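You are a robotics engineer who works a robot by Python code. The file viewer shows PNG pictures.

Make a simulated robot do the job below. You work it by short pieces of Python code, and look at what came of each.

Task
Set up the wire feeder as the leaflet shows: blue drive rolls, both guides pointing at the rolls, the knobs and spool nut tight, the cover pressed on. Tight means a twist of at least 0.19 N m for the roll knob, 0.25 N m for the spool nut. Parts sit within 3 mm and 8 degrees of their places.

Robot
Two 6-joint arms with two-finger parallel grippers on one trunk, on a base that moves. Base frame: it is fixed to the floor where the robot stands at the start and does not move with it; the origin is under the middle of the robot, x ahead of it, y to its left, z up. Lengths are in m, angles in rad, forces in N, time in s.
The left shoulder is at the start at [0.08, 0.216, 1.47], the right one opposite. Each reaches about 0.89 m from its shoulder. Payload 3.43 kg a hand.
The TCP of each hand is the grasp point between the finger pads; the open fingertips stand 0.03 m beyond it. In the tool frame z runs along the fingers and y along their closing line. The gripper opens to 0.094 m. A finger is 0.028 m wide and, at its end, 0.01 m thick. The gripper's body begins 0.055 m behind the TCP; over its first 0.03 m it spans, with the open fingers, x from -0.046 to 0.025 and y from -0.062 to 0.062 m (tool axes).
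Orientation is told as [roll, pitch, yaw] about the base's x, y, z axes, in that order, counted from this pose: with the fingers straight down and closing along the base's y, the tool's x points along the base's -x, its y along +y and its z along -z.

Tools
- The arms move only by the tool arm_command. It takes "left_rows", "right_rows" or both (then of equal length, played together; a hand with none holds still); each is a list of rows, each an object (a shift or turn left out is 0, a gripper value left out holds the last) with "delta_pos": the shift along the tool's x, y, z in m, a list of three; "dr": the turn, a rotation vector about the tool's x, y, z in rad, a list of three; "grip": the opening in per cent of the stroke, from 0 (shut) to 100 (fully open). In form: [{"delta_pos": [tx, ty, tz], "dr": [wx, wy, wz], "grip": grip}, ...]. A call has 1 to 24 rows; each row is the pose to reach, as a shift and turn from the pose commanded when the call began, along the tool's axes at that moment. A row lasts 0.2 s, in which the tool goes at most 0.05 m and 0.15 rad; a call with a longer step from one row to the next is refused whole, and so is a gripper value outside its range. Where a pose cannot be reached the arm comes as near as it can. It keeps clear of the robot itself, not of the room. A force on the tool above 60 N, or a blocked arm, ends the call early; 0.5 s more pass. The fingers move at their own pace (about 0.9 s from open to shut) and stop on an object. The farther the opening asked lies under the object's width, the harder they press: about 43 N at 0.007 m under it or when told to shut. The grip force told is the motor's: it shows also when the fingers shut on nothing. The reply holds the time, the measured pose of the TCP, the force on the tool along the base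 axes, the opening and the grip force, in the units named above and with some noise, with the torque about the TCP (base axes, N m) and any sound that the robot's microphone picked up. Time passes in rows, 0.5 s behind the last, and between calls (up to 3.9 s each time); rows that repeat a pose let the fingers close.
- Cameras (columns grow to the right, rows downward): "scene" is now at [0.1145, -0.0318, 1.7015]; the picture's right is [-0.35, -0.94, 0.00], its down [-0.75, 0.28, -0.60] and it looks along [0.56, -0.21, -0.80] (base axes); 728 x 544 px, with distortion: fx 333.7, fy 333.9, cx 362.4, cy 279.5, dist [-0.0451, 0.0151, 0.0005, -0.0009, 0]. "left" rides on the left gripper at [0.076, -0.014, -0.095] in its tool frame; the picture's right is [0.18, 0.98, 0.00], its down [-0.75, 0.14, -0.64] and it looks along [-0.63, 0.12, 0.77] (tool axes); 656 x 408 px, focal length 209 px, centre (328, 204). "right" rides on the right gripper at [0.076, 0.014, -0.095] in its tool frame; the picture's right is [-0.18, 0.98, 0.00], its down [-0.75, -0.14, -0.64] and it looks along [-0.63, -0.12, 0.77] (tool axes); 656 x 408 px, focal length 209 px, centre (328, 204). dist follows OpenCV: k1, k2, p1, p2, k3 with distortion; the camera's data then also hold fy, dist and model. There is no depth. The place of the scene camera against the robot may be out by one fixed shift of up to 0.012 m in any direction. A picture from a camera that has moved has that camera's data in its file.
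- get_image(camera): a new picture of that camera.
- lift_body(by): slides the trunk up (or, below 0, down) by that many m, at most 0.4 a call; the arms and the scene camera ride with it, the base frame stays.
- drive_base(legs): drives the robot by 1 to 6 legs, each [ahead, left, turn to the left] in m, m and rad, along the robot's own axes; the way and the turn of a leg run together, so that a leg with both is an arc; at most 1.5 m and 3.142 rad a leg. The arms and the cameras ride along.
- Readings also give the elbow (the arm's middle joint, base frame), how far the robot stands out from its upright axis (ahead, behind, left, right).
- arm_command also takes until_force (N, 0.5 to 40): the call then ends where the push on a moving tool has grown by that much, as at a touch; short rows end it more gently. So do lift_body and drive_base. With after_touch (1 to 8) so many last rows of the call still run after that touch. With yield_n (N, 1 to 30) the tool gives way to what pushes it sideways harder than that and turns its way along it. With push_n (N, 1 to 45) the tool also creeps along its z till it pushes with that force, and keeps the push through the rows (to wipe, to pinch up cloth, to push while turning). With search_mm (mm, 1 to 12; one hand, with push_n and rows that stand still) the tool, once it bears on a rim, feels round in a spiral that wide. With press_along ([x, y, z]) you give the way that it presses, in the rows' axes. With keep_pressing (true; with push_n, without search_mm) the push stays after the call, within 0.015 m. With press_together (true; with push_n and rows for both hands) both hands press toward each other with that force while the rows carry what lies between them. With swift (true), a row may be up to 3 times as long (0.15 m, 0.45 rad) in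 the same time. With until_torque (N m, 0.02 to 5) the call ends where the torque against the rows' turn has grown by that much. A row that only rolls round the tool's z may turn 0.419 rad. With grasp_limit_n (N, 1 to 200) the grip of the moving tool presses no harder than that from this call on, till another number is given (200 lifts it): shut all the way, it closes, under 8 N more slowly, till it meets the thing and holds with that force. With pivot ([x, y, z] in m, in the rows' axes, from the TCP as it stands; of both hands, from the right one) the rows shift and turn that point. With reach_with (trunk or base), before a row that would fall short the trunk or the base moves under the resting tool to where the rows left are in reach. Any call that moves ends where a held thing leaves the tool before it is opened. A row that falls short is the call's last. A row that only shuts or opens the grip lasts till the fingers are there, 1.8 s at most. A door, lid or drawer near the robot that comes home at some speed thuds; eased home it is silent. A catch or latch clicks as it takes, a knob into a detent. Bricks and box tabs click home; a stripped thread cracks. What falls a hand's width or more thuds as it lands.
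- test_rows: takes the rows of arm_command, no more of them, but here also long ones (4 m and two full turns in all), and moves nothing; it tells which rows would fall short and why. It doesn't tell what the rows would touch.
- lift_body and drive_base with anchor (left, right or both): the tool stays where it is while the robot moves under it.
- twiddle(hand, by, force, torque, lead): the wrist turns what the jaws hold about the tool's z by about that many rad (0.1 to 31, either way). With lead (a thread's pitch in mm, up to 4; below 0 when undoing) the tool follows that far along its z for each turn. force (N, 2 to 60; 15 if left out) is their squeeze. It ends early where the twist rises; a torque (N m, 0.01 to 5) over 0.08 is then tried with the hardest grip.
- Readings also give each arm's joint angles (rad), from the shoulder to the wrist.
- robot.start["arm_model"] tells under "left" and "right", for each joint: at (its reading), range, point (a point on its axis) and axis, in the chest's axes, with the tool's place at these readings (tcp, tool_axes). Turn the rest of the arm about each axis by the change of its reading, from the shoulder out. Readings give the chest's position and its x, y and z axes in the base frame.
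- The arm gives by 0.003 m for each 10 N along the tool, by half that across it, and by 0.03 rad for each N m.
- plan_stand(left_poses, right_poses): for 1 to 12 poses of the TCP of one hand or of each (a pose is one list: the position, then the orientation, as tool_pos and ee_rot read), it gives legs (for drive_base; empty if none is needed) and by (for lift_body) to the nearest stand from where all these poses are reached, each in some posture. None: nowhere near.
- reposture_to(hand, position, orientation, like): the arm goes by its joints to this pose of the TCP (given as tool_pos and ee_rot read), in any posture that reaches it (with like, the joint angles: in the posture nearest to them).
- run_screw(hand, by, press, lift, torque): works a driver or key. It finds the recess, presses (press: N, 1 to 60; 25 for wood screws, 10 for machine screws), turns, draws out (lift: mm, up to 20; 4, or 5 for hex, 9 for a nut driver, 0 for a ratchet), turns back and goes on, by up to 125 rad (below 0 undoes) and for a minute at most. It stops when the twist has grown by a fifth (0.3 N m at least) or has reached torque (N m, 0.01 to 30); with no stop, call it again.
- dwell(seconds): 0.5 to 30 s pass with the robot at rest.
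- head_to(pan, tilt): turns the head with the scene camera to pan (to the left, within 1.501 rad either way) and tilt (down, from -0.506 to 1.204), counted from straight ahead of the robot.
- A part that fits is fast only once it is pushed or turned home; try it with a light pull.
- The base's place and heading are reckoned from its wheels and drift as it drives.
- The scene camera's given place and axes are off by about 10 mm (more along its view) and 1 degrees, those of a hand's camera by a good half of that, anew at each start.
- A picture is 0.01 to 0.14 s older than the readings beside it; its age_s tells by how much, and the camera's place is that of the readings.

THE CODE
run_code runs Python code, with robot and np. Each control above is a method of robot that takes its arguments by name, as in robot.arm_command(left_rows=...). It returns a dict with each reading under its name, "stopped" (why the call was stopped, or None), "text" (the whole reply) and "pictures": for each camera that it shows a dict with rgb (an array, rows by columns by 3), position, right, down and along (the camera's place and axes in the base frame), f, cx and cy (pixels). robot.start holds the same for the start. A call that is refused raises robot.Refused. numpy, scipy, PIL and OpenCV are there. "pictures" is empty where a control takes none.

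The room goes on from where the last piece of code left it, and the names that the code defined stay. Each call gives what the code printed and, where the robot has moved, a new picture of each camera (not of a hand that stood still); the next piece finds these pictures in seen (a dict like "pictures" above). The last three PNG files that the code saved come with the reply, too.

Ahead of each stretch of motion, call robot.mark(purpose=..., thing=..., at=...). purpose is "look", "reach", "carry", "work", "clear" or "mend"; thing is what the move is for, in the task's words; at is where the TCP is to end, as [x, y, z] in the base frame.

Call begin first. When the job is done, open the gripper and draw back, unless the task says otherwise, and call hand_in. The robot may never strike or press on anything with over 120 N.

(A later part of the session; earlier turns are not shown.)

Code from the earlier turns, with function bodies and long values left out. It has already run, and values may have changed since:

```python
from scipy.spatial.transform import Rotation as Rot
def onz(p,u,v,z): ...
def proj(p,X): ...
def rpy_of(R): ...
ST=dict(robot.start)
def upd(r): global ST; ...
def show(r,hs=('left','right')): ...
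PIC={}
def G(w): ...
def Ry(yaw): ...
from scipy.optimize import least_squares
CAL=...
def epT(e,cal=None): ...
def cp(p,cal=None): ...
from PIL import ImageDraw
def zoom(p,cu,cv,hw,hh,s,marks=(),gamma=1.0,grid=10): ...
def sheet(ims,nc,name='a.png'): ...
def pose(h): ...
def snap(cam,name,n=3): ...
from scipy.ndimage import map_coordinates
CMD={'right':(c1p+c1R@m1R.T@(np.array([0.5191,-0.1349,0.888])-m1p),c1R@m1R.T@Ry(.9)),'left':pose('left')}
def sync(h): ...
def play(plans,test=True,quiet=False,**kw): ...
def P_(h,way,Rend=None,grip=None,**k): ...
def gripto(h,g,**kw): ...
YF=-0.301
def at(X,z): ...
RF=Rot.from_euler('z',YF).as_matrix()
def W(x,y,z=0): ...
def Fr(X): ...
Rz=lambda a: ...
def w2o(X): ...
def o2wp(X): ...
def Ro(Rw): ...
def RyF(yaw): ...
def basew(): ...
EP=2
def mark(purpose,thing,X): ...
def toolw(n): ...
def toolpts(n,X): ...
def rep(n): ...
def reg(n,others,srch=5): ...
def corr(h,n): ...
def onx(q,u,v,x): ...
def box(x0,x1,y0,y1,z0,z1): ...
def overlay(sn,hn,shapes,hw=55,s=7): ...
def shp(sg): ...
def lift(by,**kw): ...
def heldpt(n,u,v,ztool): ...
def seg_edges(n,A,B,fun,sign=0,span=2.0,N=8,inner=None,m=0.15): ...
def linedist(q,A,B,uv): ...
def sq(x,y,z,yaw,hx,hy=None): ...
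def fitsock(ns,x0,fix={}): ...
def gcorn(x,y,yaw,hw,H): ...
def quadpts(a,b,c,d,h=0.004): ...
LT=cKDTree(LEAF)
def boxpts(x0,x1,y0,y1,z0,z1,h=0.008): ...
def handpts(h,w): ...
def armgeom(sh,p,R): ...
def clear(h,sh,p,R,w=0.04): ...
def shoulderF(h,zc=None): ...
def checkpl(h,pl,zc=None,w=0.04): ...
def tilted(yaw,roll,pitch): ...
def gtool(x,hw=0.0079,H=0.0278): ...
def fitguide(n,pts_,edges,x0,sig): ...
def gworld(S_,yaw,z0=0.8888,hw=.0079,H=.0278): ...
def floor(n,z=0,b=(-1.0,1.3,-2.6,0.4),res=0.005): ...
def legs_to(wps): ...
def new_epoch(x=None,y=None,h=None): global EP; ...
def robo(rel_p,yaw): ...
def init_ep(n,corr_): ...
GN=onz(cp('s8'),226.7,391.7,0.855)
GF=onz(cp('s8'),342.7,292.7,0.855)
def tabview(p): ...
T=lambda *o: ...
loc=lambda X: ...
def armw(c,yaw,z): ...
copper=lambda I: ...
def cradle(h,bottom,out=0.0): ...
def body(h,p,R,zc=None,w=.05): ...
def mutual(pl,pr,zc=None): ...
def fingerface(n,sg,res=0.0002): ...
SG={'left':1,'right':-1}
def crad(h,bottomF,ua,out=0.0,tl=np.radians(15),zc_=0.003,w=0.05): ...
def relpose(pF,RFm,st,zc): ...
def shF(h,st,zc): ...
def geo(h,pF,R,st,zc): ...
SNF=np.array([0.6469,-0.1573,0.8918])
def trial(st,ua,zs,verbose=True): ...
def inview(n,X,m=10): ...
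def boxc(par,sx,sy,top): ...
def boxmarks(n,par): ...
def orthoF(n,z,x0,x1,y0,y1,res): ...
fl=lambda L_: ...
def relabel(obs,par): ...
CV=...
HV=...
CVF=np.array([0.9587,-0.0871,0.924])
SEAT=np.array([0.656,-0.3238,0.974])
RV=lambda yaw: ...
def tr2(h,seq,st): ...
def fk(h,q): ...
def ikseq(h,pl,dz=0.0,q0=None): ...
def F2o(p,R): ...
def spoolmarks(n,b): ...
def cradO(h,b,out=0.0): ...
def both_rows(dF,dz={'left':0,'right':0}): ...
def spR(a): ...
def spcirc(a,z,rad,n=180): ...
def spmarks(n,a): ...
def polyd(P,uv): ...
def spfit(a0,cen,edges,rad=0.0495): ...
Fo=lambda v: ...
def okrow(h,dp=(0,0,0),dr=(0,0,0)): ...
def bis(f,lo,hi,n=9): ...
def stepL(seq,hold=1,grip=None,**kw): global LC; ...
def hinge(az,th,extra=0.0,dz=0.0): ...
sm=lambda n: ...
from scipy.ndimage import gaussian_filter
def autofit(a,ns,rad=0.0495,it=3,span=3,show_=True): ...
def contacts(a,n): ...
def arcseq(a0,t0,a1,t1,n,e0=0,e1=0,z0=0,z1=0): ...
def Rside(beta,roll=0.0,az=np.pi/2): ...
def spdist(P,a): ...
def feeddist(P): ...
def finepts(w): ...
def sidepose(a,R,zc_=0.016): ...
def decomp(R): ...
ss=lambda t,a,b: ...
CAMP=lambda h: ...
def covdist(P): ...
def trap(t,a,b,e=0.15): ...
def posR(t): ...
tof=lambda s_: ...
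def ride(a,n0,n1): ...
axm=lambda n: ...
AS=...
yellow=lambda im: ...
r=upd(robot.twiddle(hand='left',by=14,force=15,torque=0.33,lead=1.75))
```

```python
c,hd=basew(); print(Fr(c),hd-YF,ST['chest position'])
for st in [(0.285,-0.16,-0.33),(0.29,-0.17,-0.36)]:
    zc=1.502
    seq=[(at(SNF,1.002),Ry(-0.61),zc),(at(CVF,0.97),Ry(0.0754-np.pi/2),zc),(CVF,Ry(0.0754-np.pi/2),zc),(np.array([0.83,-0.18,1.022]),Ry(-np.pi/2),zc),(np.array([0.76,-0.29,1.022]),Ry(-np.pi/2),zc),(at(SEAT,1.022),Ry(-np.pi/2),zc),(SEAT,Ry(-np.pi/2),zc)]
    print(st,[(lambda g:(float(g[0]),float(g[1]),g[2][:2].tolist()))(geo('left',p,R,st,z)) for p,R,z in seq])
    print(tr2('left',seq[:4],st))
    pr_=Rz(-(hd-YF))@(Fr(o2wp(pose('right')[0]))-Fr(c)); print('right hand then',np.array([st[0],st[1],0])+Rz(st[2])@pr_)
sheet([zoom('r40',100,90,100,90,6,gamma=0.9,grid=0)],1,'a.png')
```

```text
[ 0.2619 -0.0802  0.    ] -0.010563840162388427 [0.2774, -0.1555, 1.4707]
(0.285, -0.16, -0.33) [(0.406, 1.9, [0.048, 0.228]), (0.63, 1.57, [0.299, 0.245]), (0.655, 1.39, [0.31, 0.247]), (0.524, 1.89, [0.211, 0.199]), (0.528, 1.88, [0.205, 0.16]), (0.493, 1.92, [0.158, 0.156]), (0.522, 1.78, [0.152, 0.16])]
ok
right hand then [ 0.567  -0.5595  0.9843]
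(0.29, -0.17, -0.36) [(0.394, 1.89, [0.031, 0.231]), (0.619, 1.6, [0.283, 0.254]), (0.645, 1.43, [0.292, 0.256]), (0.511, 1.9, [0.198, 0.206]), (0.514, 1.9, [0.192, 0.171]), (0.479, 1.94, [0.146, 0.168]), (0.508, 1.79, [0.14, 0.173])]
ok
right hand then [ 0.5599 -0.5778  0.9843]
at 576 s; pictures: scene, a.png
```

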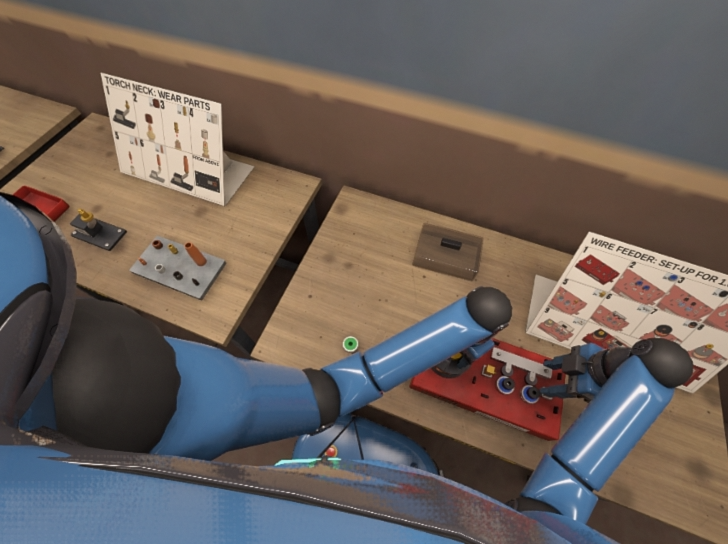

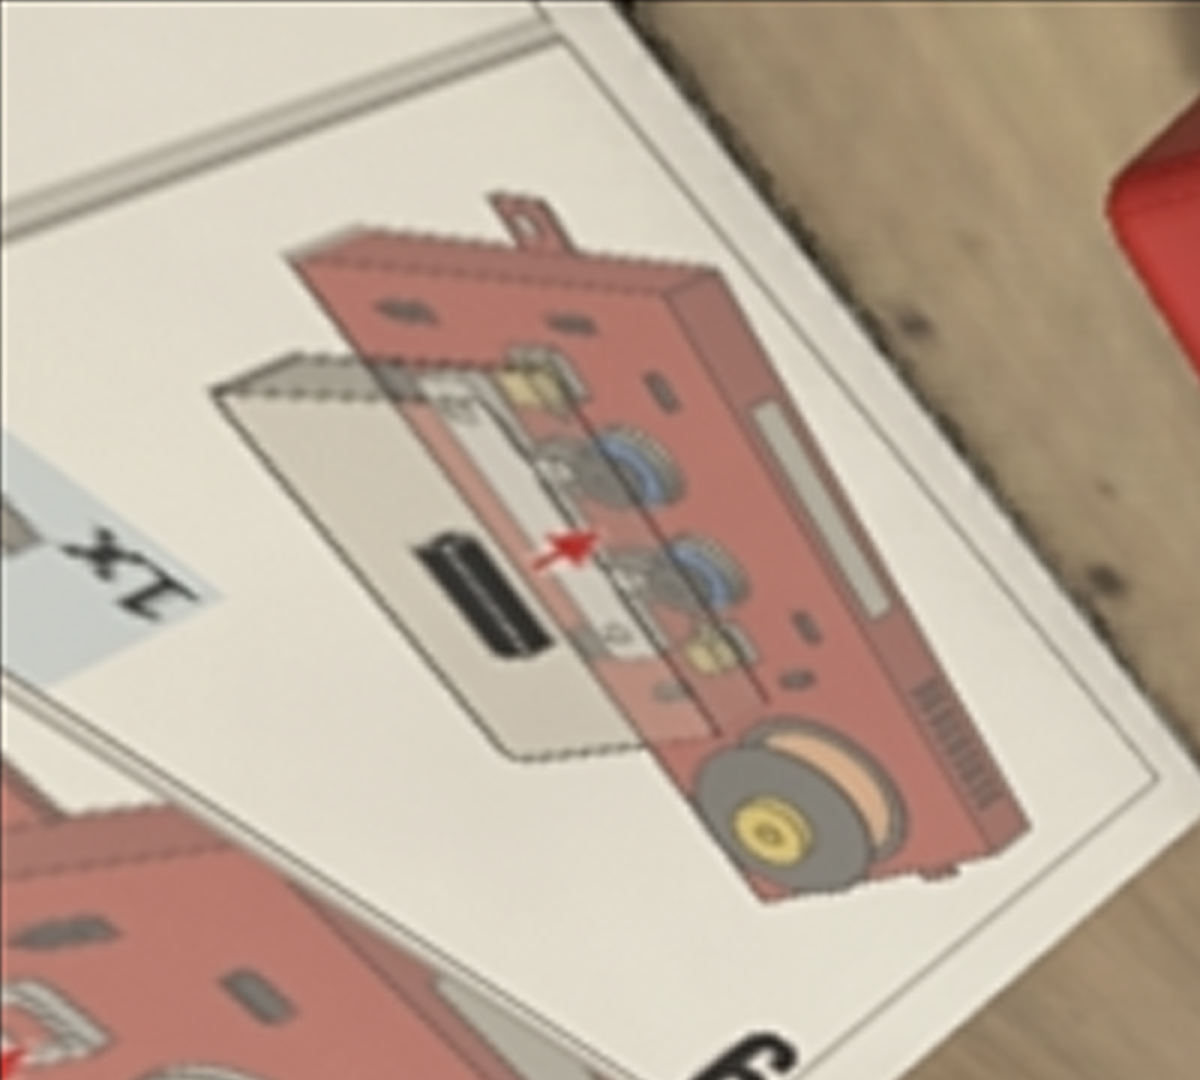

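```python
mark('clear','spool nut',W(*at(SNF,1.002)))
r=lift(0.031)
snap('left','l63')
STN=(0.285,-0.16,-0.33); L=legs_to([STN]); print(L)
mark('reach','cover',W(*CVF))
r=upd(robot.drive_base(legs=L,anchor='left')); show(r)
new_epoch(*STN); snap('scene','s34'); snap('left','l64'); snap('right','r44')
```

```text
t 577.2 stopped: None
  left pos [0.6214, -0.3427, 1.0012] rot [-0.013, 0.005, -0.905] F [0.2, 0.8, -0.9] T [0.01, 0.0, -0.02] w 0.058 grip 0.0 q [-0.759, 0.195, 0.0, 1.665, 0.014, -1.862, 0.159]
  base [0.2751, -0.1562, -0.303] chest [0.2775, -0.1551, 1.5011]
[[0.03647892013793386, -0.07497047069794242, -0.3194361598376116]]
t 580.5 stopped: None
  left pos [0.6238, -0.3365, 1.0019] rot [-0.018, 0.005, -0.887] F [0.0, -0.5, -0.6] T [0.02, -0.01, 0.0] w 0.058 grip 0.1 q [-0.349, -0.192, 0.0, 2.1, 0.021, -1.913, 0.07]
  right pos [0.4377, -0.699, 1.0158] rot [-0.001, -0.262, 0.975] F [-0.7, 0.5, 0.4] T [0.01, 0.03, 0.01] w 0.0498 grip 0.0 q [0.379, -0.026, 0.0, 1.955, 0.267, -2.016, -1.852]
  base [0.2766, -0.2387, -0.604] chest [0.2779, -0.239, 1.5003]
at 581 s; pictures: scene, right, left
```

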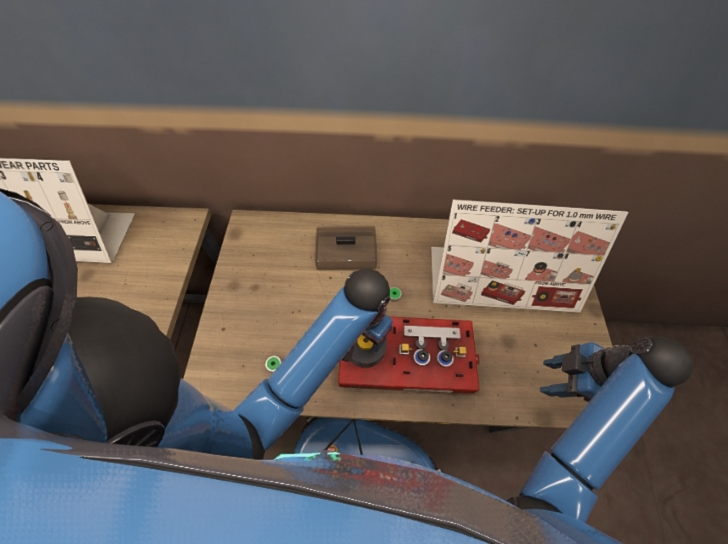

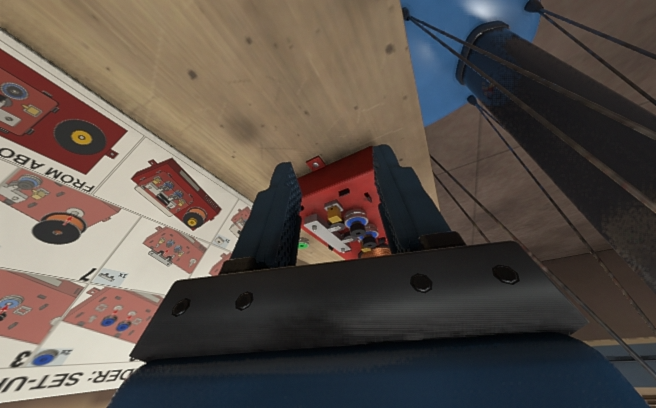

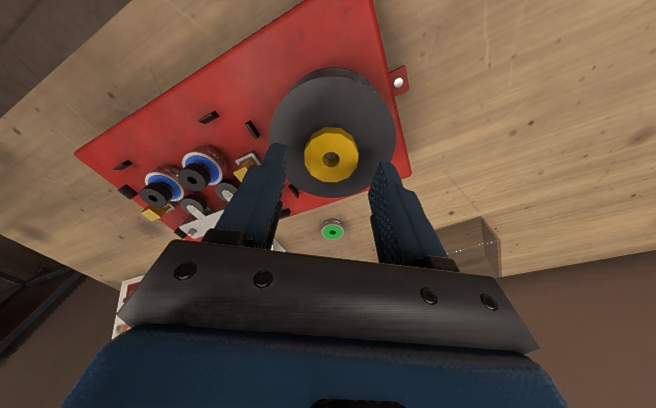

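```python
print(proj(cp('s34'),np.array([GN,GF])))
init_ep('s34',[(GN,(273.2,363.3)),(GF,(395,293.3))])
reg('s34',['s32','s16','s19','s8'],8); reg('l64',['s34','s32','l59','l40','l44'],8); reg('r44',['s34','r23','r22','s16'],8)
for h in SG: sync(h)
c,hd=basew(); print(Fr(c),hd-YF); rep('l64'); rep('r44')
reg('l39',['s16','l38' if 'l38' in CAL['pic'] else 'l7','r24','l7'],5); reg('r40',['r36','r24','l39','s19'],5); reg('l61',['l59','l64','s32','r40','l39'],6)
CL={'LF':(0.6165,-0.2295),'LB':(0.695,-0.2295),'RF':(0.6165,-0.418),'RB':(0.695,-0.418),'FL':(0.590,-0.259),'FR':(0.590,-0.3885),'BL':(0.722,-0.259),'BR':(0.722,-0.3885)}
ims=[]
for k,ns in (('LF',['l7','r34','l61']),('LB',['l7','r34','l61']),('RF',['r13','r40','l11']),('RB',['r13','r40','l11']),('FL',['l7','l61','l64']),('FR',['r13','r40','l39']),('BL',['l7','l61','l39']),('BR',['r13','r40','l11'])):
    for n in ns:
        X=W(*CL[k],0.899); uv=proj(cp(n),X)[0]; im=zoom(n,uv[0],uv[1],20,16,8,gamma=0.6,marks=[uv]); ImageDraw.Draw(im).text((200,230),k+' '+n,fill='cyan'); ims.append(im)
sheet(ims,6,'a.png')
```

```text
[[272.5167 363.549 ]
 [393.6353 293.4154]]
[-0.0573 -0.0032 -0.0231] [ 0.3 -0.1 -0.3  0.2]
s34 matches [68, 102, 72, 74] corr [ 0.      0.      0.     -0.0003 -0.      0.0001] zt 0.8403
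l64 matches [48, 42, 38, 29, 17] corr [ 0.0004  0.0006  0.0002  0.0015 -0.0005 -0.0007] zt 0.8403
r44 matches [27, 26, 26, 28] corr [-0.0004 -0.0008 -0.      0.0006 -0.0005  0.0011] zt 0.8403
[ 0.2867 -0.1584  0.    ] -0.3294906772566291
l64 tool F [ 0.6477 -0.1573  1.003 ] rpy F [-0.0162  0.0069 -0.6125]
r44 tool F [ 0.568  -0.5572  1.0161] rpy F [ 0.0006 -0.2586  1.2519]
l39 matches [17, 26, 22, 21] corr [ 0.0004 -0.0008  0.0006 -0.0002  0.0002 -0.0009] zt 0.8403
r40 matches [29, 13, 30, 10] corr [ 0.0002 -0.0002 -0.      0.0003  0.0006 -0.0004] zt 0.8404
l61 matches [7, 15, 30, 0, 0] corr [-0.0006  0.0001 -0.0001  0.0006  0.0001  0.0004] zt 0.8403
at 581 s; pictures: a.png
```

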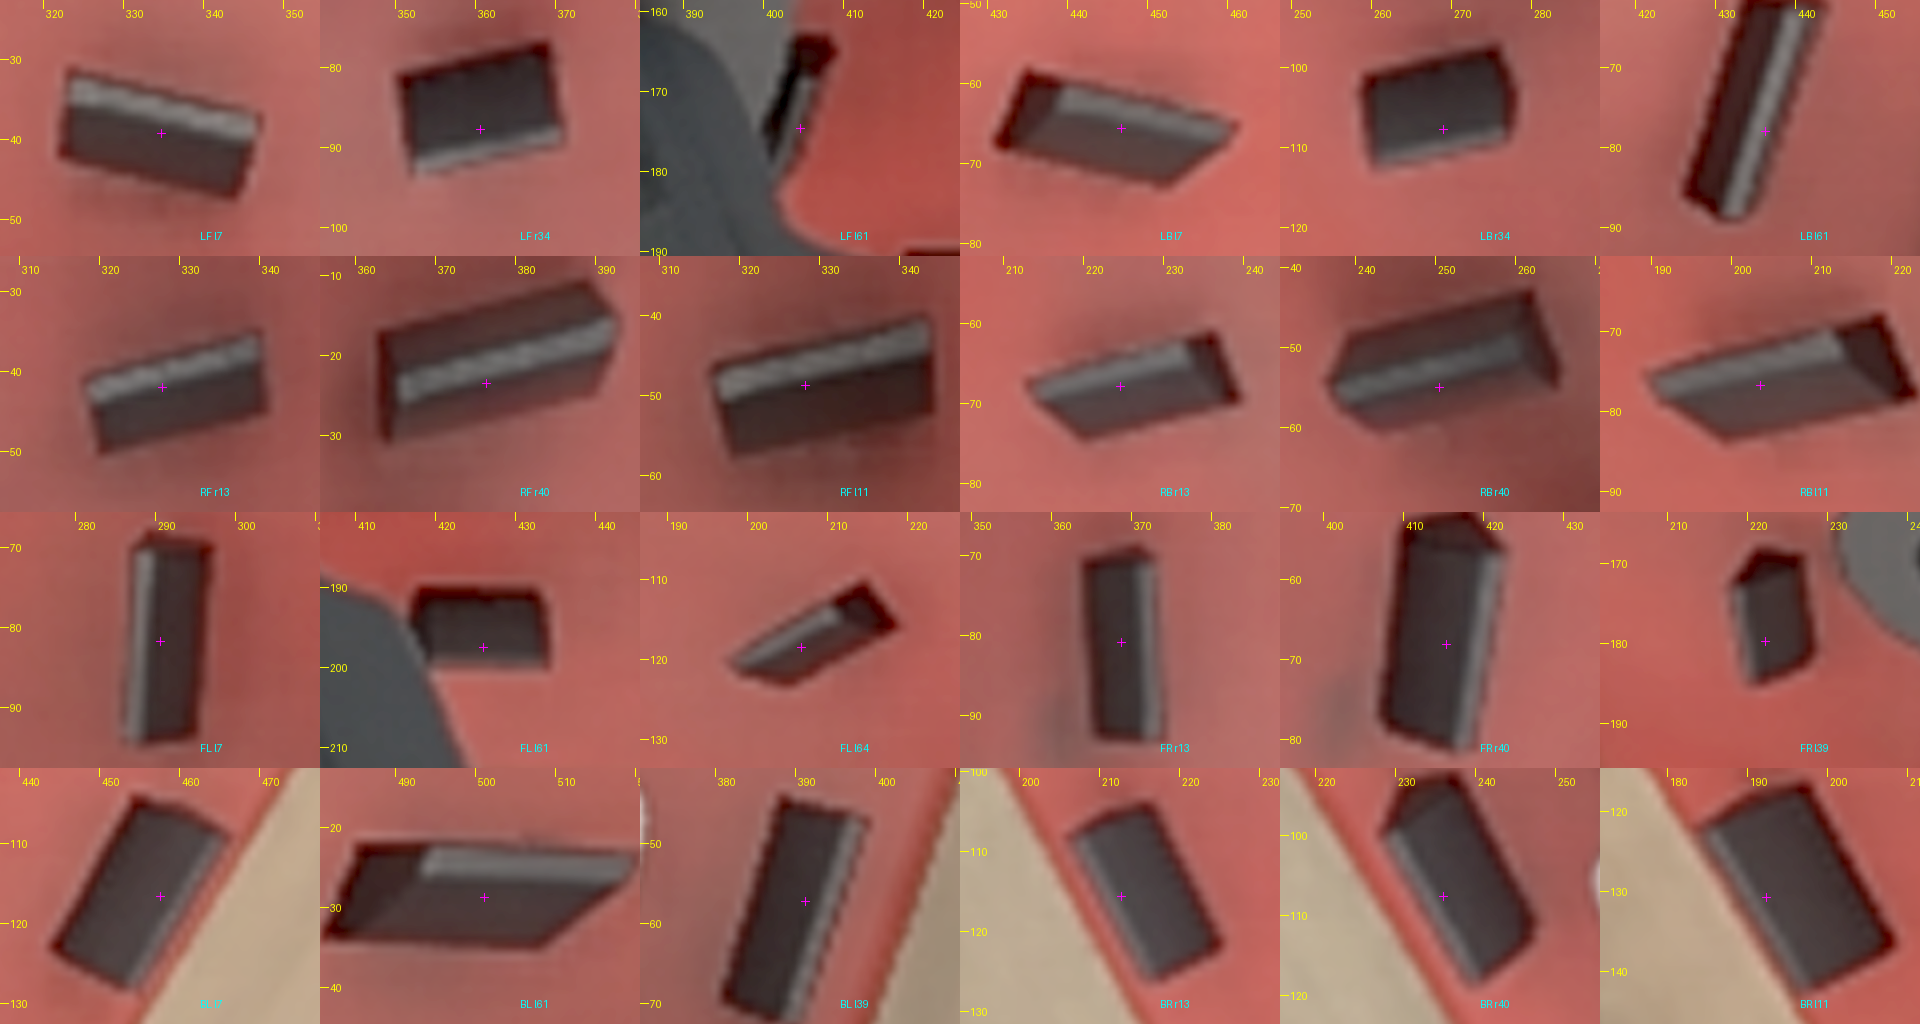

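```python
CO={'LF':[('l7',335,35.8),('r34',361,90.8)],'LB':[('l7',449,64),('r34',269,110.3),('l61',435.3,75)],'RF':[('r13',327.3,39.3),('r40',378.3,21),('l11',328.3,45.5)],'RB':[('r13',223.5,65.7),('r40',249.5,52.6),('l11',201.7,74)],
'FL':[('l7',287.7,82.5),('l61',426.3,199.7),('l64',204.5,117.3)],'FR':[('r13',371.5,78),('r40',419.3,69),('l39',219.7,179)],'BL':[('l7',459,118.5),('l61',505.5,24.7),('l39',393,59.3)],'BR':[('r13',211.5,117),('r40',234,108.5),('l11',190.5,132)]}
CT={}
for k,o in CO.items():
    X,e=T(*o); CT[k]=Fr(X); print(k,CT[k].round(4),np.round(e,1).tolist())
zc_=np.mean([v[2] for v in CT.values()]); 
CT2={k:np.mean([Fr(onz(cp(n),u_,v_,zc_)) for n,u_,v_ in o],0) for k,o in CO.items()}
cen=np.mean(list(CT2.values()),0); print('centre',cen, 'x span',(CT2['BL']+CT2['BR']-CT2['FL']-CT2['FR'])/2,'y span',(CT2['LF']+CT2['LB']-CT2['RF']-CT2['RB'])/2,'\n',(CT2['BL']+CT2['FL']-CT2['BR']-CT2['FR'])/2,(CT2['LB']+CT2['RB']-CT2['LF']-CT2['RF'])/2)
YC=0.0754-np.pi/2
pl=P_('left',[w2o(W(0.80,-0.122,1.005)),w2o(W(0.93,-0.093,0.995)),w2o(W(*at(CVF,0.968)))],Ro(RyF(YC)),G(0.036),n=14,rspan=(0.12,0.9),gspan=(0.3,1)); checkpl('left',pl)
r=play({'left':pl})
snap('left','l65'); reg('l65',['s34','s32','l2','l29','l32','l25'],6); rep('l65'); print(Fr(corr('left','l65')))
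sheet([zoom('l65',328,190,328,190,2.8,gamma=0.8,grid=20,marks=boxmarks('l65',CV)+boxmarks('l65',HV))],1,'a.png')
```

```text
LF [ 0.6164 -0.2277  0.9002] [[0.2, -0.0], [0.1, -0.1]]
LB [ 0.6962 -0.228   0.8992] [[0.7, -0.5], [-0.6, -0.5], [-0.5, 1.0]]
RF [ 0.6162 -0.4197  0.9024] [[0.5, -0.2], [-0.4, 0.5], [-0.2, -0.2]]
RB [ 0.6947 -0.4195  0.9   ] [[-0.2, -0.1], [0.0, 0.1], [0.2, 0.0]]
FL [ 0.5882 -0.2594  0.9002] [[0.1, -0.2], [-0.0, -0.1], [-0.3, -0.0]]
FR [ 0.5875 -0.3886  0.899 ] [[0.5, 2.0], [-0.2, -1.9], [0.1, 0.5]]
BL [ 0.7237 -0.26    0.8995] [[0.1, 0.0], [-0.5, 0.5], [0.1, 0.3]]
BR [ 0.7243 -0.3876  0.8982] [[-0.2, -0.1], [-0.0, 0.2], [0.3, -0.0]]
centre [ 0.6557 -0.3238  0.8999] x span [ 0.1355 -0.      0.    ] y span [0.0008 0.1917 0.    ] 
 [0.0003 0.1285 0.    ] [ 0.0792 -0.0002  0.    ]
{'D': 0.629, 'q6': 1.92, 'fore': 0.229, 'upper': 0.393, 'neck': 0.216, 'hand': 0.198, 'wall': 0.106, 'low': 0.938}
t 583.8 stopped: None
  left pos [0.9419, -0.3533, 0.9665] rot [-0.002, -0.005, -1.771] F [0.2, -0.1, 0.2] T [-0.02, -0.03, 0.01] w 0.036 grip 0.0 q [0.129, 0.546, 0.0, 1.023, 0.005, -1.571, -1.299]
  base [0.2766, -0.2387, -0.604] chest [0.2776, -0.2392, 1.5003]
  > left joints allow a turn about the tool's z of: [1.571, -4.189]
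l65 matches [6, 13, 4, 12, 14, 13] corr [ 0.     -0.0004  0.     -0.0002  0.0002  0.0002] zt 0.8403
l65 tool F [ 0.9591 -0.0876  0.9681] rpy F [ 0.     -0.0026 -1.4956]
[-0.0005  0.0008 -0.0001]
at 584 s; pictures: scene, left, a.png
```

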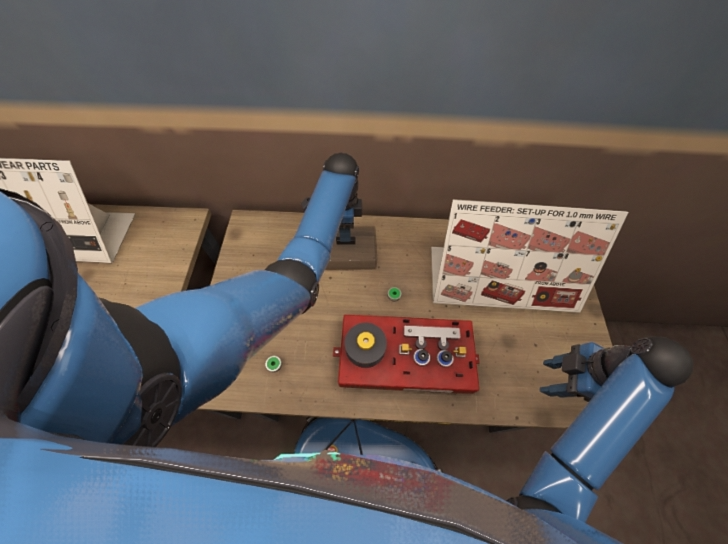

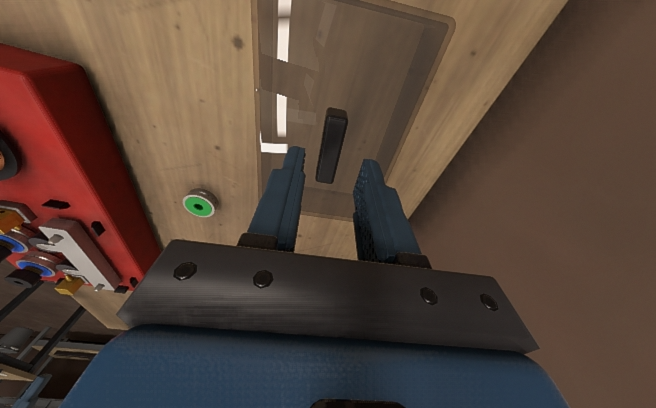

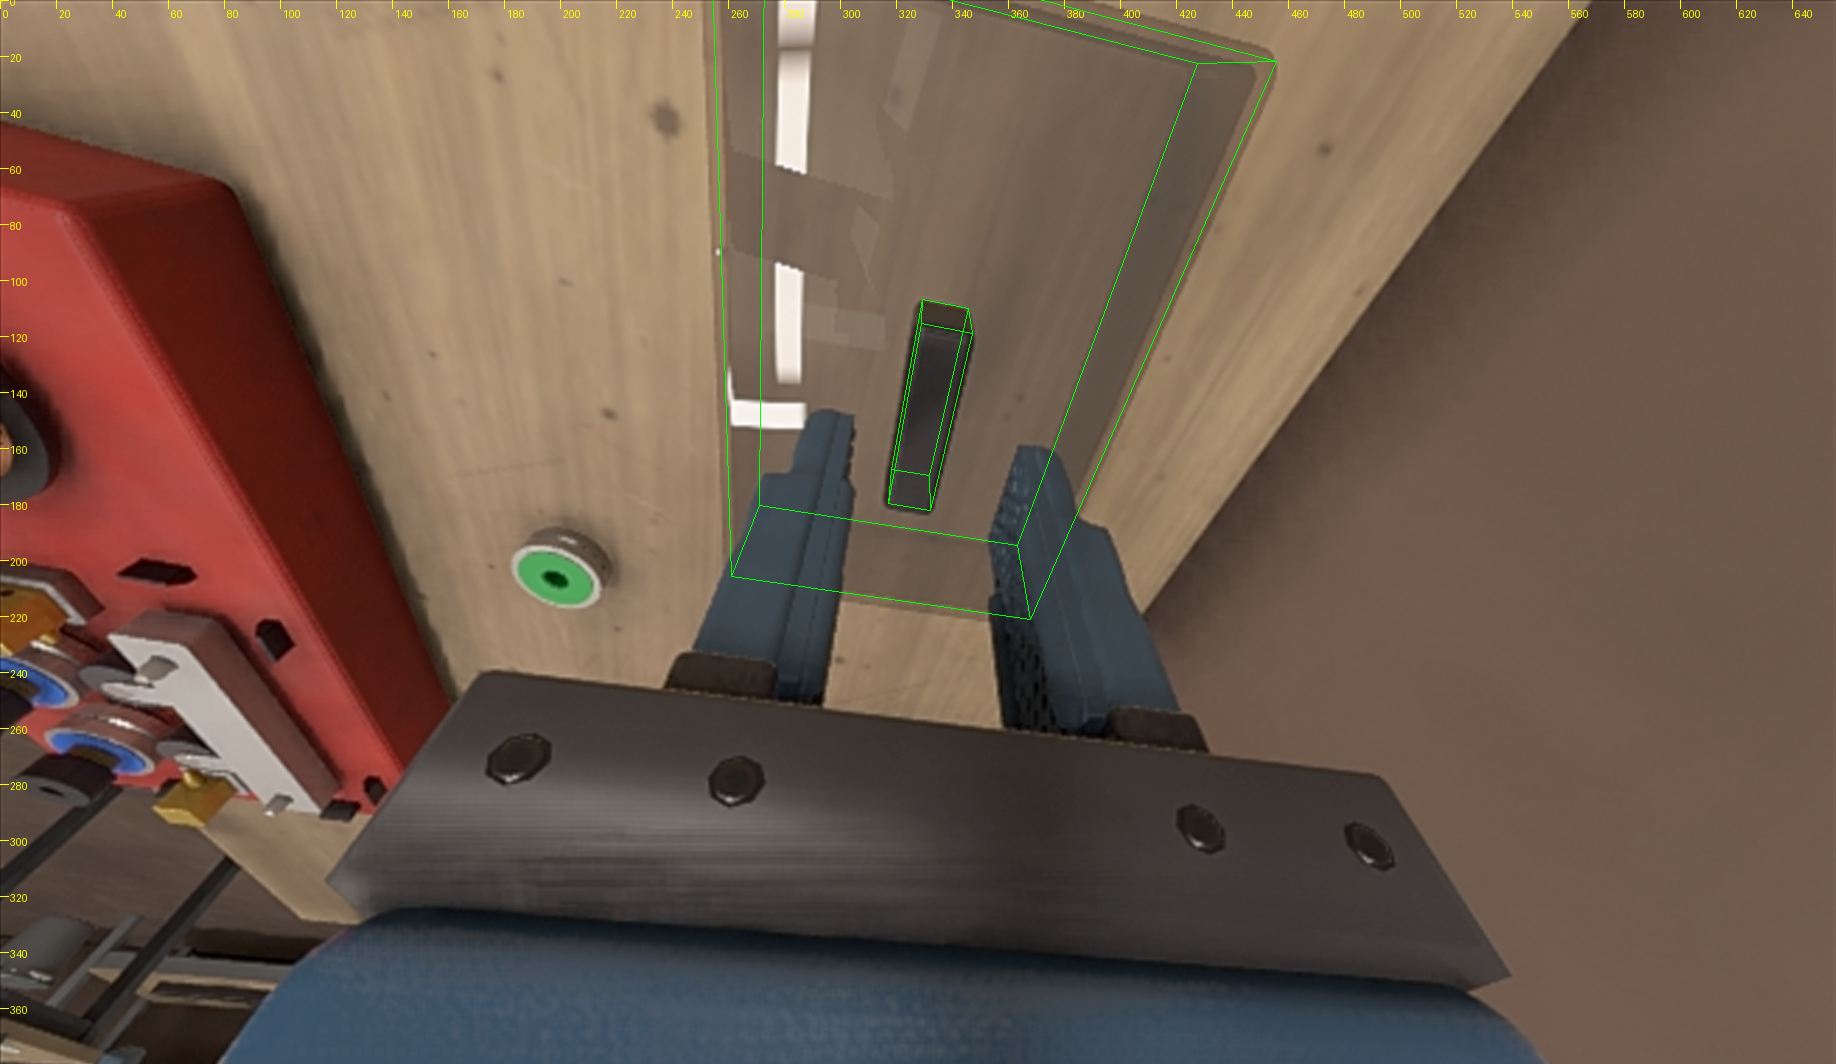

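```python
def edgeobs(n,par,edges,span=4,m=14,thr=1.0):
    im=gaussian_filter(PIC[n]['rgb'].astype(float).mean(2),0.7); out=[]
    for (a,b) in edges:
        A,B=boxc(par,*a),boxc(par,*b); cen_=proj(cp(n),boxc(par,0,0,1))[0]
        for t in np.linspace(0.08,0.92,m):
            X=A+(B-A)*t; uv=inview(n,X,6)
            if uv is None: continue
            d=proj(cp(n),X+(B-A)*0.01)[0]-uv; nn=np.array([d[1],-d[0]])/np.linalg.norm(d); nn*=np.sign(nn@(uv-cen_))
            s_=np.arange(-span,span+.01,0.25); Q=uv+s_[:,None]*nn; v=map_coordinates(im,[Q[:,1],Q[:,0]],order=3); g_=np.gradient(v)
            col=PIC[n]['rgb'][int(Q[-1,1]),int(Q[-1,0])].astype(float); col2=PIC[n]['rgb'][int(Q[0,1]),int(Q[0,0])].astype(float)
            if col[2]>col[0]*0.95 or (col2[2]>col2[0]*1.1 and par[3]>0.05): continue
            pk=[i for i in range(1,len(s_)-1) if g_[i]>=g_[i-1] and g_[i]>=g_[i+1] and g_[i]>max(thr,0.45*g_.max())]
            if pk: out.append((a,b,Q[pk[-1]]))
    return out
def boxfit(n,par,obs,free):
    def f(x):
        p_=list(par)
        for i,v in zip(free,x): p_[i]=v
        return np.array([polyd(proj(cp(n),np.array([boxc(p_,*a),boxc(p_,*b)])),q_) for a,b,q_ in obs])
    s=least_squares(f,[par[i] for i in free],x_scale=1e-2,loss='cauchy',f_scale=0.4); p_=list(par)
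    for i,v in zip(free,s.x): p_[i]=v
    print(np.round(p_,4),len(obs),np.median(np.abs(s.fun)).round(2)); return p_
TOPE=[((-1,-1,1),(-1,1,1)),((1,-1,1),(1,1,1)),((-1,1,1),(1,1,1)),((-1,-1,1),(1,-1,1))]
C1=[0.9587,-0.0871,0.0754,0.124,0.180,0.8403,0.892]
for it in range(2): ob=edgeobs('l65',C1,TOPE,thr=0.6); C1=boxfit('l65',C1,ob,[0,1,2,3,4])
H1=[0.9587,-0.0871,0.0754,0.014,0.054,0.893,0.913]
HE=[((-1,-1,1),(-1,1,1)),((1,-1,1),(1,1,1)),((-1,1,0),(1,1,0)),((-1,-1,1),(1,-1,1))]
for it in range(2): oh=edgeobs('l65',H1,HE,span=3); H1=boxfit('l65',H1,oh,[0,1,2,3,4])
sheet([zoom('l65',350,115,125,115,4.5,gamma=0.8,grid=20,marks=boxmarks('l65',C1)+boxmarks('l65',H1)+[o[2] for o in ob+oh])],1,'a.png')
```

```text
[ 0.9578 -0.0867  0.0727  0.1221  0.1778  0.8403  0.892 ] 33 0.11
[ 0.9577 -0.0867  0.0723  0.1222  0.1778  0.8403  0.892 ] 34 0.07
[ 0.9577 -0.0875  0.0724  0.0158  0.0545  0.893   0.913 ] 54 0.12
[ 0.9577 -0.0876  0.0752  0.0157  0.0545  0.893   0.913 ] 56 0.09
at 584 s; pictures: a.png
```

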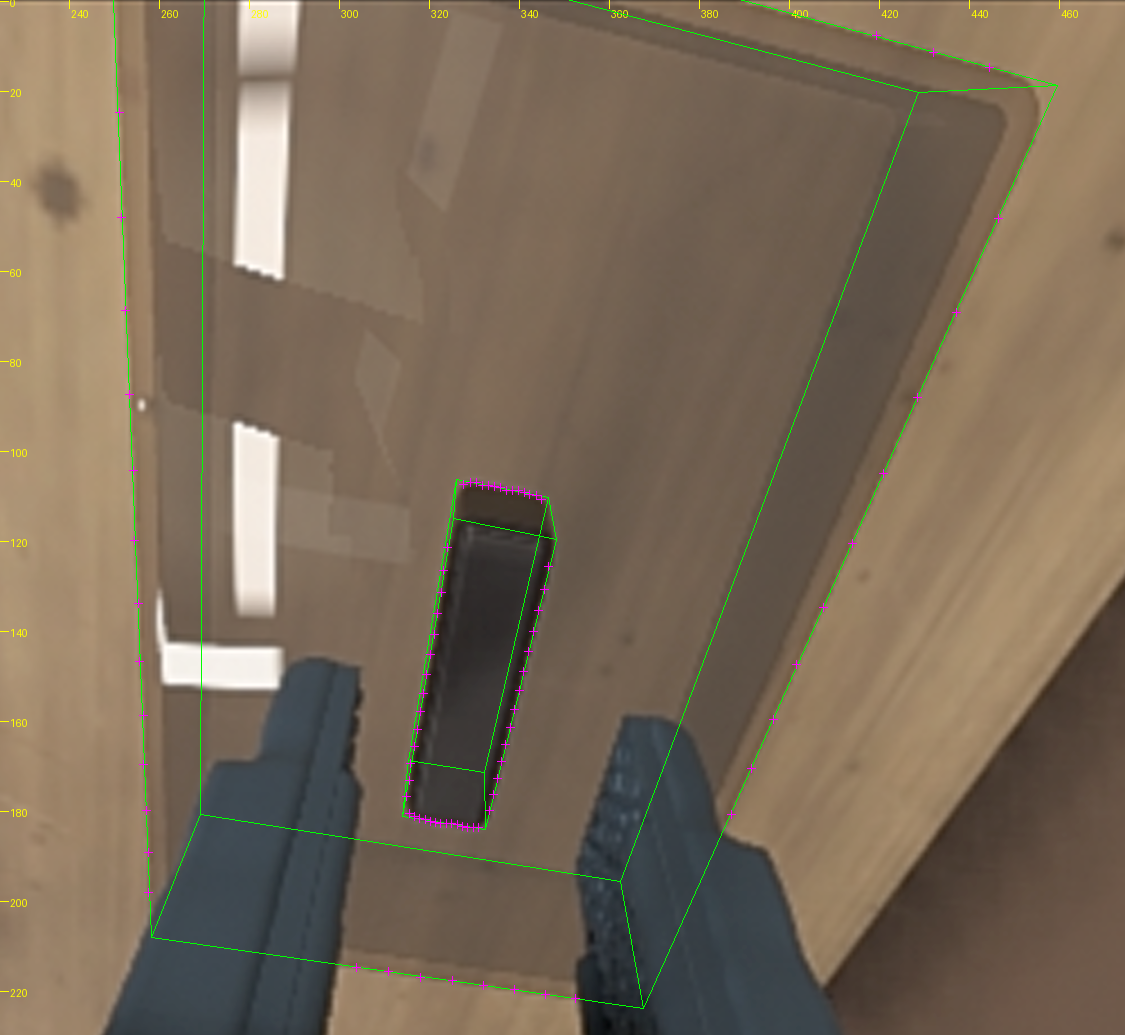

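```python
off=corr('left','l65'); Rt=RF.T@toolw('l65')[1]; Rwant=Ry(0.0725-np.pi/2)
Rc_=Ro(RF@Rwant@Rt.T@RF.T@epT(EP)[0]@CMD['left'][1])
tg=W(0.9577,-0.087,0.9238)+off
pl=P_('left',[w2o(at(tg,0.955)),w2o(tg)],Rc_,None,n=8,rspan=(0,0.4))
r=play({'left':pl},until_force=4)
snap('left','l66')
if r: r=gripto('left',0)
snap('left','l67'); reg('l67',['l65','s32','l29','l32'],5); rep('l67')
C2=C1
for it in range(2): ob=edgeobs('l67',C2,TOPE,thr=0.6); C2=boxfit('l67',C2,ob,[0,1,2])
sheet([zoom('l67',328,140,200,140,4,gamma=0.8,grid=20,marks=boxmarks('l67',C2)+[o[2] for o in ob])],1,'a.png')
```

```text
t 586.5 stopped: None
  left pos [0.9413, -0.3509, 0.9217] rot [0.0, -0.005, -1.769] F [0.3, 0.2, 1.4] T [0.02, 0.0, 0.0] w 0.036 grip 0.0 q [0.131, 0.576, 0.0, 0.829, 0.005, -1.405, -1.3]
  base [0.2766, -0.2387, -0.604] chest [0.2775, -0.2391, 1.5003]
  > left joints allow a turn about the tool's z of: [1.571, -4.189]
t 587.3 stopped: None
  left pos [0.9409, -0.3525, 0.9216] rot [0.002, -0.004, -1.77] F [0.8, -1.1, 0.4] T [-0.22, 0.14, -0.02] w 0.0156 grip 43.0 q [0.127, 0.576, 0.0, 0.827, 0.003, -1.403, -1.297]
  base [0.2766, -0.2387, -0.604] chest [0.2777, -0.2401, 1.5]
  > left joints allow a turn about the tool's z of: [1.571, -4.189]
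l67 matches [26, 9, 9, 14] corr [-0.0005  0.      0.0008  0.0002  0.0001 -0.0001] zt 0.8403
l67 tool F [ 0.9576 -0.0873  0.9233] rpy F [ 0.0013 -0.0015 -1.4955]
[ 0.9571 -0.0871  0.0701  0.1222  0.1778  0.8403  0.892 ] 30 0.15
[ 0.9571 -0.0871  0.0701  0.1222  0.1778  0.8403  0.892 ] 30 0.23
at 587 s; pictures: scene, left, a.png
```

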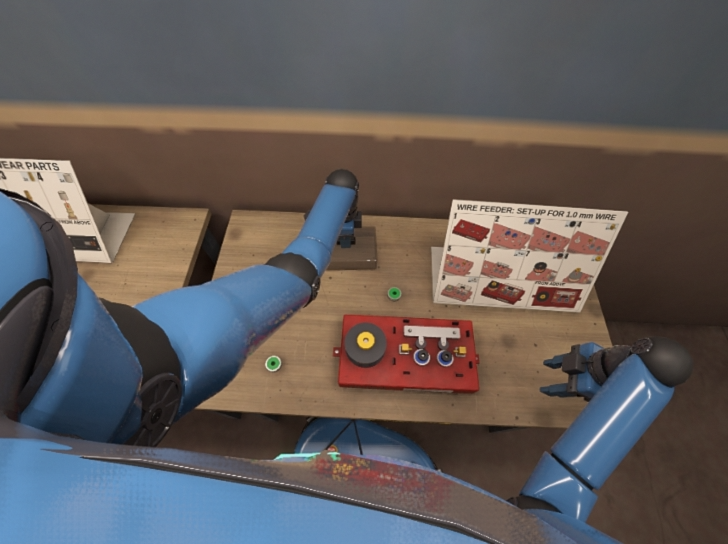

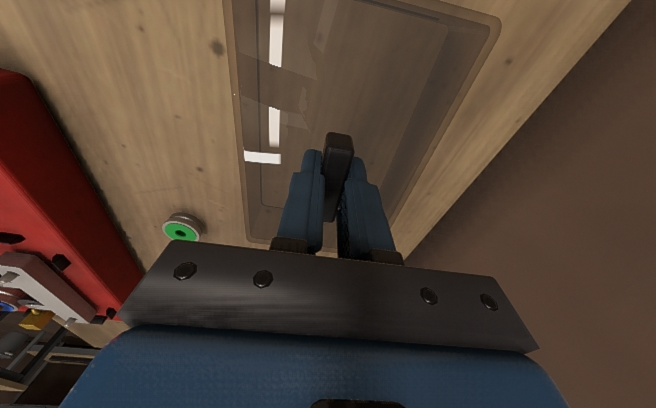

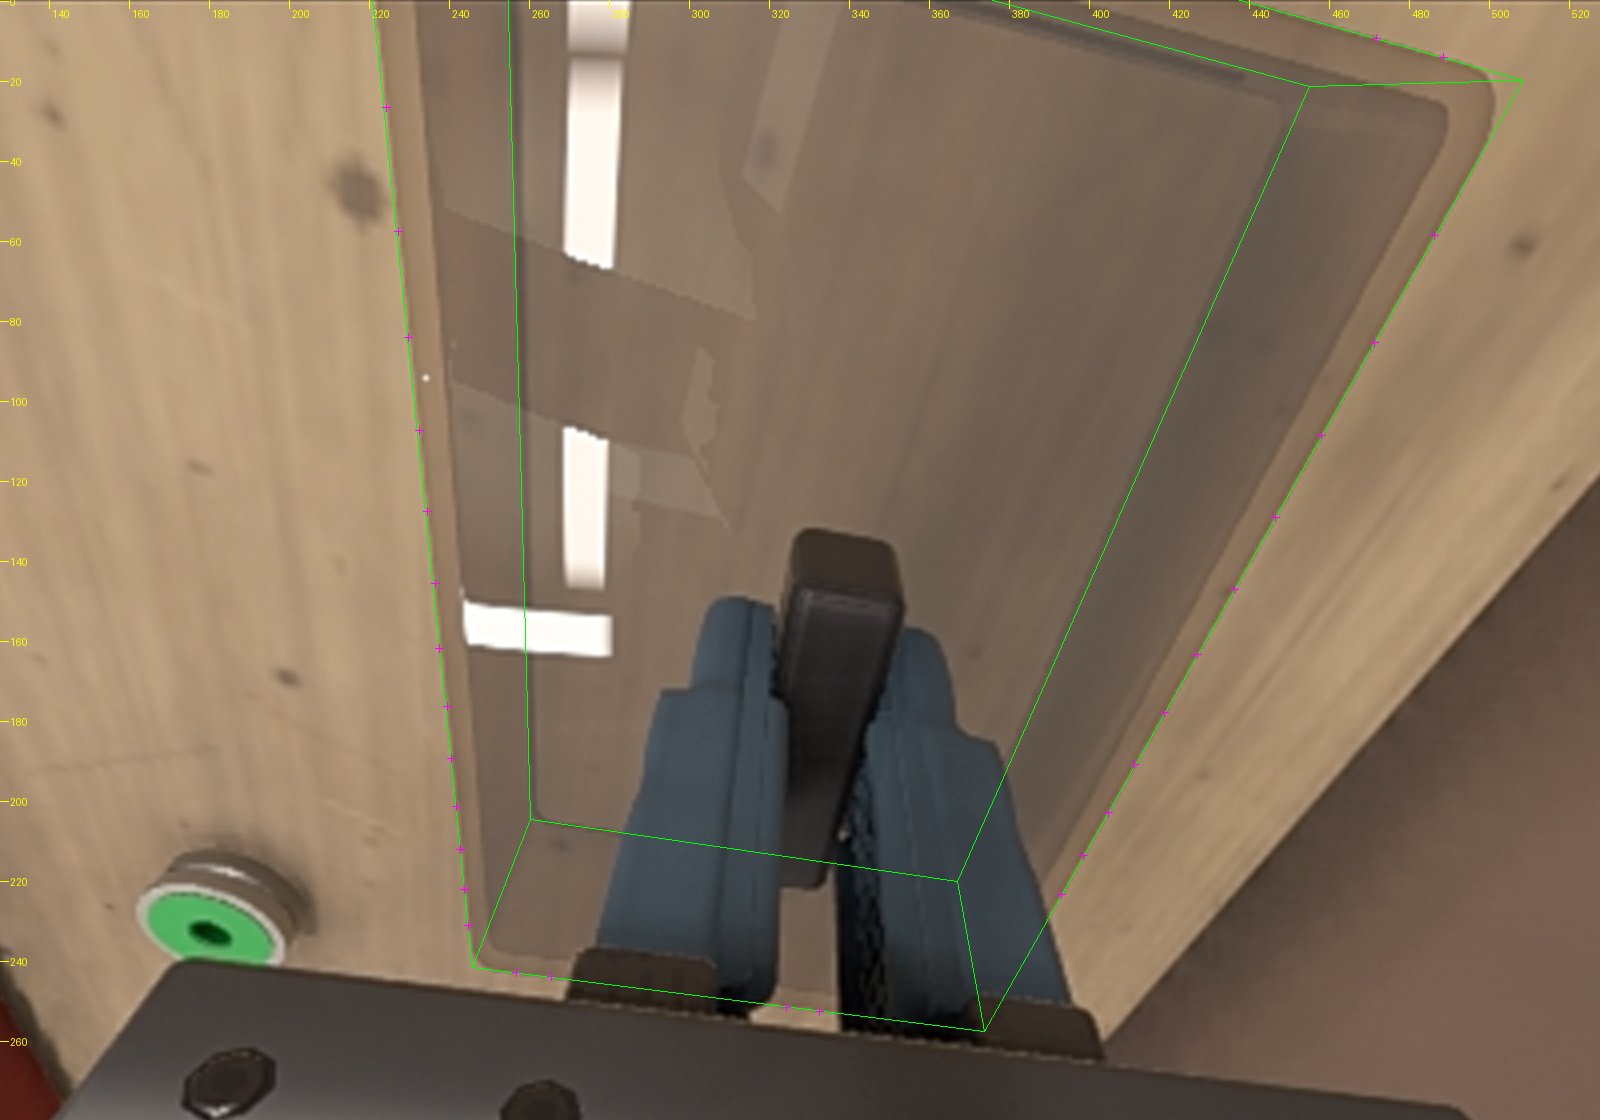

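```python
g_=np.stack(np.meshgrid(np.linspace(-.09,.09,19),np.linspace(-.062,.062,13),np.linspace(.031,.083,5)),-1).reshape(-1,3)
dy_=0.0701-(rpy_of(RF.T@toolw('l67')[1])[2]+np.pi/2); print('cover yaw in tool',dy_)
Rs_=Ry(-np.pi/2-dy_)
p0=o2wp(CMD['left'][0])
pl=P_('left',[w2o(at(p0,0.965)),w2o(W(0.88,-0.135,1.015)),w2o(W(0.785,-0.245,1.025)),w2o(W(0.735,-0.312,1.025)),w2o(W(0.6557,-0.3238,1.024))],Ro(RF@Rs_),None,n=22,rspan=(0.15,0.7))
ok=True
for p,R,g in pl:
    P=g_@(RF.T@epT(EP)[0]@R).T+Fr(o2wp(p)); dL=LT.query(P)[0].min(); dS=(np.linalg.norm(P[:,:2]-SNF[:2],axis=1).min()-0.05)
    over=(P[:,0]<0.74).any(); lo=P[:,2].min()
    print((round(dL*1e3),round(dS*1e3),round(lo,3)),end=' '); ok&=dL>0.02 and dS>0.012 and (not over or lo>0.936)
checkpl('left',pl,w=0.016); print(ok)
if ok:
    mark('carry','cover',W(0.6557,-0.3238,0.973))
    r=play({'left':pl})
    snap('left','l68'); snap('right','r45'); snap('scene','s35')
```

```text
cover yaw in tool -0.0051669267604826374
(176, 202, np.float64(0.848)) (173, 202, np.float64(0.866)) (165, 195, np.float64(0.883)) (153, 180, np.float64(0.896)) (143, 162, np.float64(0.907)) (133, 145, np.float64(0.917)) (123, 128, np.float64(0.927)) (110, 112, np.float64(0.932)) (94, 96, np.float64(0.934)) (77, 81, np.float64(0.936)) (61, 66, np.float64(0.938)) (44, 52, np.float64(0.939)) (27, 37, np.float64(0.941)) (15, 23, np.float64(0.942)) (24, 13, np.float64(0.942)) (36, 9, np.float64(0.942)) (48, 13, np.float64(0.942)) (62, 17, np.float64(0.942)) (81, 20, np.float64(0.942)) (100, 23, np.float64(0.941)) (115, 26, np.float64(0.941)) (122, 27, np.float64(0.941)) {'D': 0.648, 'q6': 1.935, 'fore': 0.189, 'upper': 0.39, 'neck': 0.152, 'hand': 0.112, 'wall': 0.107, 'low': 0.901}
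False
at 587 s; pictures: none, as the robot has not moved
```

```python
pl=P_('left',[w2o(at(p0,0.965)),w2o(W(0.87,-0.13,1.02)),w2o(W(0.765,-0.232,1.036)),w2o(W(0.715,-0.305,1.034)),w2o(W(0.6557,-0.3238,1.024))],Ro(RF@Rs_),None,n=22,rspan=(0.15,0.7))
ok=True
for p,R,g in pl:
    P=g_@(RF.T@epT(EP)[0]@R).T+Fr(o2wp(p)); dL=LT.query(P)[0].min(); dS=spdist(P,AS); dN=np.linalg.norm(P[:,:2]-SNF[:2],axis=1).min()-0.02
    over=(P[:,0]<0.74).any(); lo=P[:,2].min()
    print((round(dL*1e3),round(dS*1e3),round(dN*1e3),round(float(lo),3)),end=' '); ok&=dL>0.025 and dS>0.012 and dN>0.018 and (not over or lo>0.938)
checkpl('left',pl,w=0.016); print(ok)
if ok:
    mark('carry','cover',W(0.6557,-0.3238,0.973))
    r=play({'left':pl})
    snap('left','l68'); snap('right','r45'); snap('scene','s35')
```

```text
(176, 203, 232, 0.848) (173, 202, 232, 0.865) (166, 195, 225, 0.883) (156, 179, 209, 0.896) (147, 161, 191, 0.907) (139, 143, 173, 0.918) (131, 125, 155, 0.928) (121, 108, 138, 0.936) (108, 91, 121, 0.94) (93, 75, 105, 0.942) (78, 59, 88, 0.945) (63, 43, 72, 0.947) (49, 29, 57, 0.95) (41, 18, 41, 0.952) (43, 14, 28, 0.952) (51, 14, 18, 0.952) (62, 14, 20, 0.952) (73, 13, 31, 0.951) (87, 16, 42, 0.948) (103, 20, 49, 0.945) (116, 25, 54, 0.942) (122, 27, 57, 0.941) {'D': 0.648, 'q6': 1.962, 'fore': 0.209, 'upper': 0.39, 'neck': 0.175, 'hand': 0.136, 'wall': 0.107, 'low': 0.901}
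True
t 592.1 stopped: None
  left pos [0.5859, -0.4986, 1.0233] rot [-0.004, -0.004, -1.841] F [1.6, -0.7, -1.8] T [0.0, -0.01, -0.03] w 0.0155 grip 42.6 q [-0.665, 0.176, 0.0, 1.761, 0.005, -1.936, -0.572]
  base [0.2766, -0.2387, -0.604] chest [0.278, -0.2403, 1.5]
  > left joints allow a turn about the tool's z of: [2.443, -3.491]
at 592 s; pictures: scene, left
```

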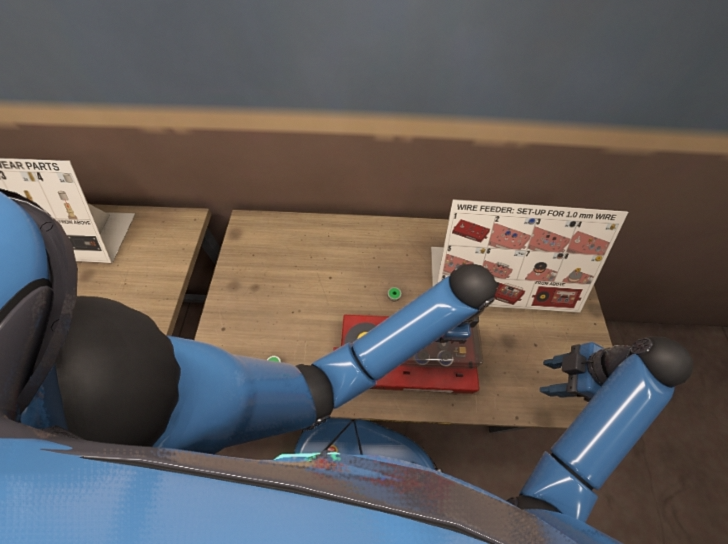

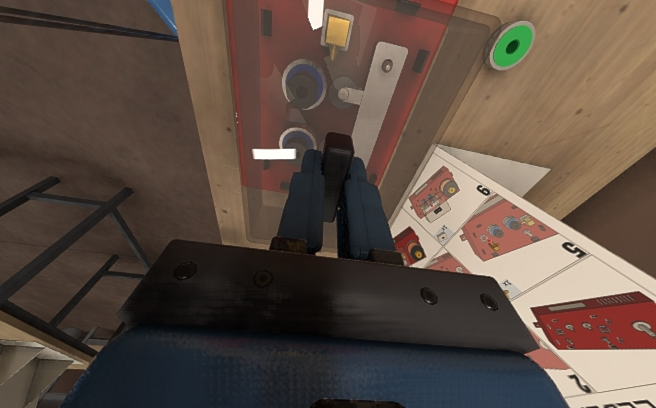

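```python
reg('l68',['l39','s34','l7','r24','s16'],5); rep('l68'); print(Fr(corr('left','l68')))
tL,RL=toolw('l68'); t0,R0_=toolw('l67'); D=RL@R0_.T; cb=Fr(tL+D@(W(C2[0],C2[1],0.8403)-t0)); rv=Rot.from_matrix(RF.T@D@RF).as_rotvec(); print('bottom centre',cb,'rot',rv[:2],'yaw',rv[2]+C2[2])
C3=[cb[0],cb[1],rv[2]+C2[2],C2[3],C2[4],cb[2],cb[2]+0.0517]
clm=lambda n:[proj(cp(n),W(*v)) for v in CT2.values()]
sheet([zoom('l68',360,130,150,130,5.5,gamma=0.7,grid=20,marks=boxmarks('l68',C3)+clm('l68'))],1,'a.png')
sheet([zoom('s35',440,350,60,50,8,gamma=0.7,marks=boxmarks('s34',C3)+clm('s34')),zoom('r45',340,215,60,50,8,gamma=0.7,marks=boxmarks('r44',C3)+clm('r44'))],2,'b.png')
```

```text
l68 matches [20, 18, 20, 21, 18] corr [ 0.0006  0.0006  0.0001 -0.0001  0.0007  0.0009] zt 0.8403
l68 tool F [ 0.6561 -0.3244  1.0243] rpy F [ 0.0003 -0.0022 -1.5649]
[-0.0002  0.0005 -0.0003]
bottom centre [ 0.6556 -0.3241  0.9414] rot [-0.0009  0.0008] yaw 0.0008707192104309147
at 592 s; pictures: a.png, b.png
```

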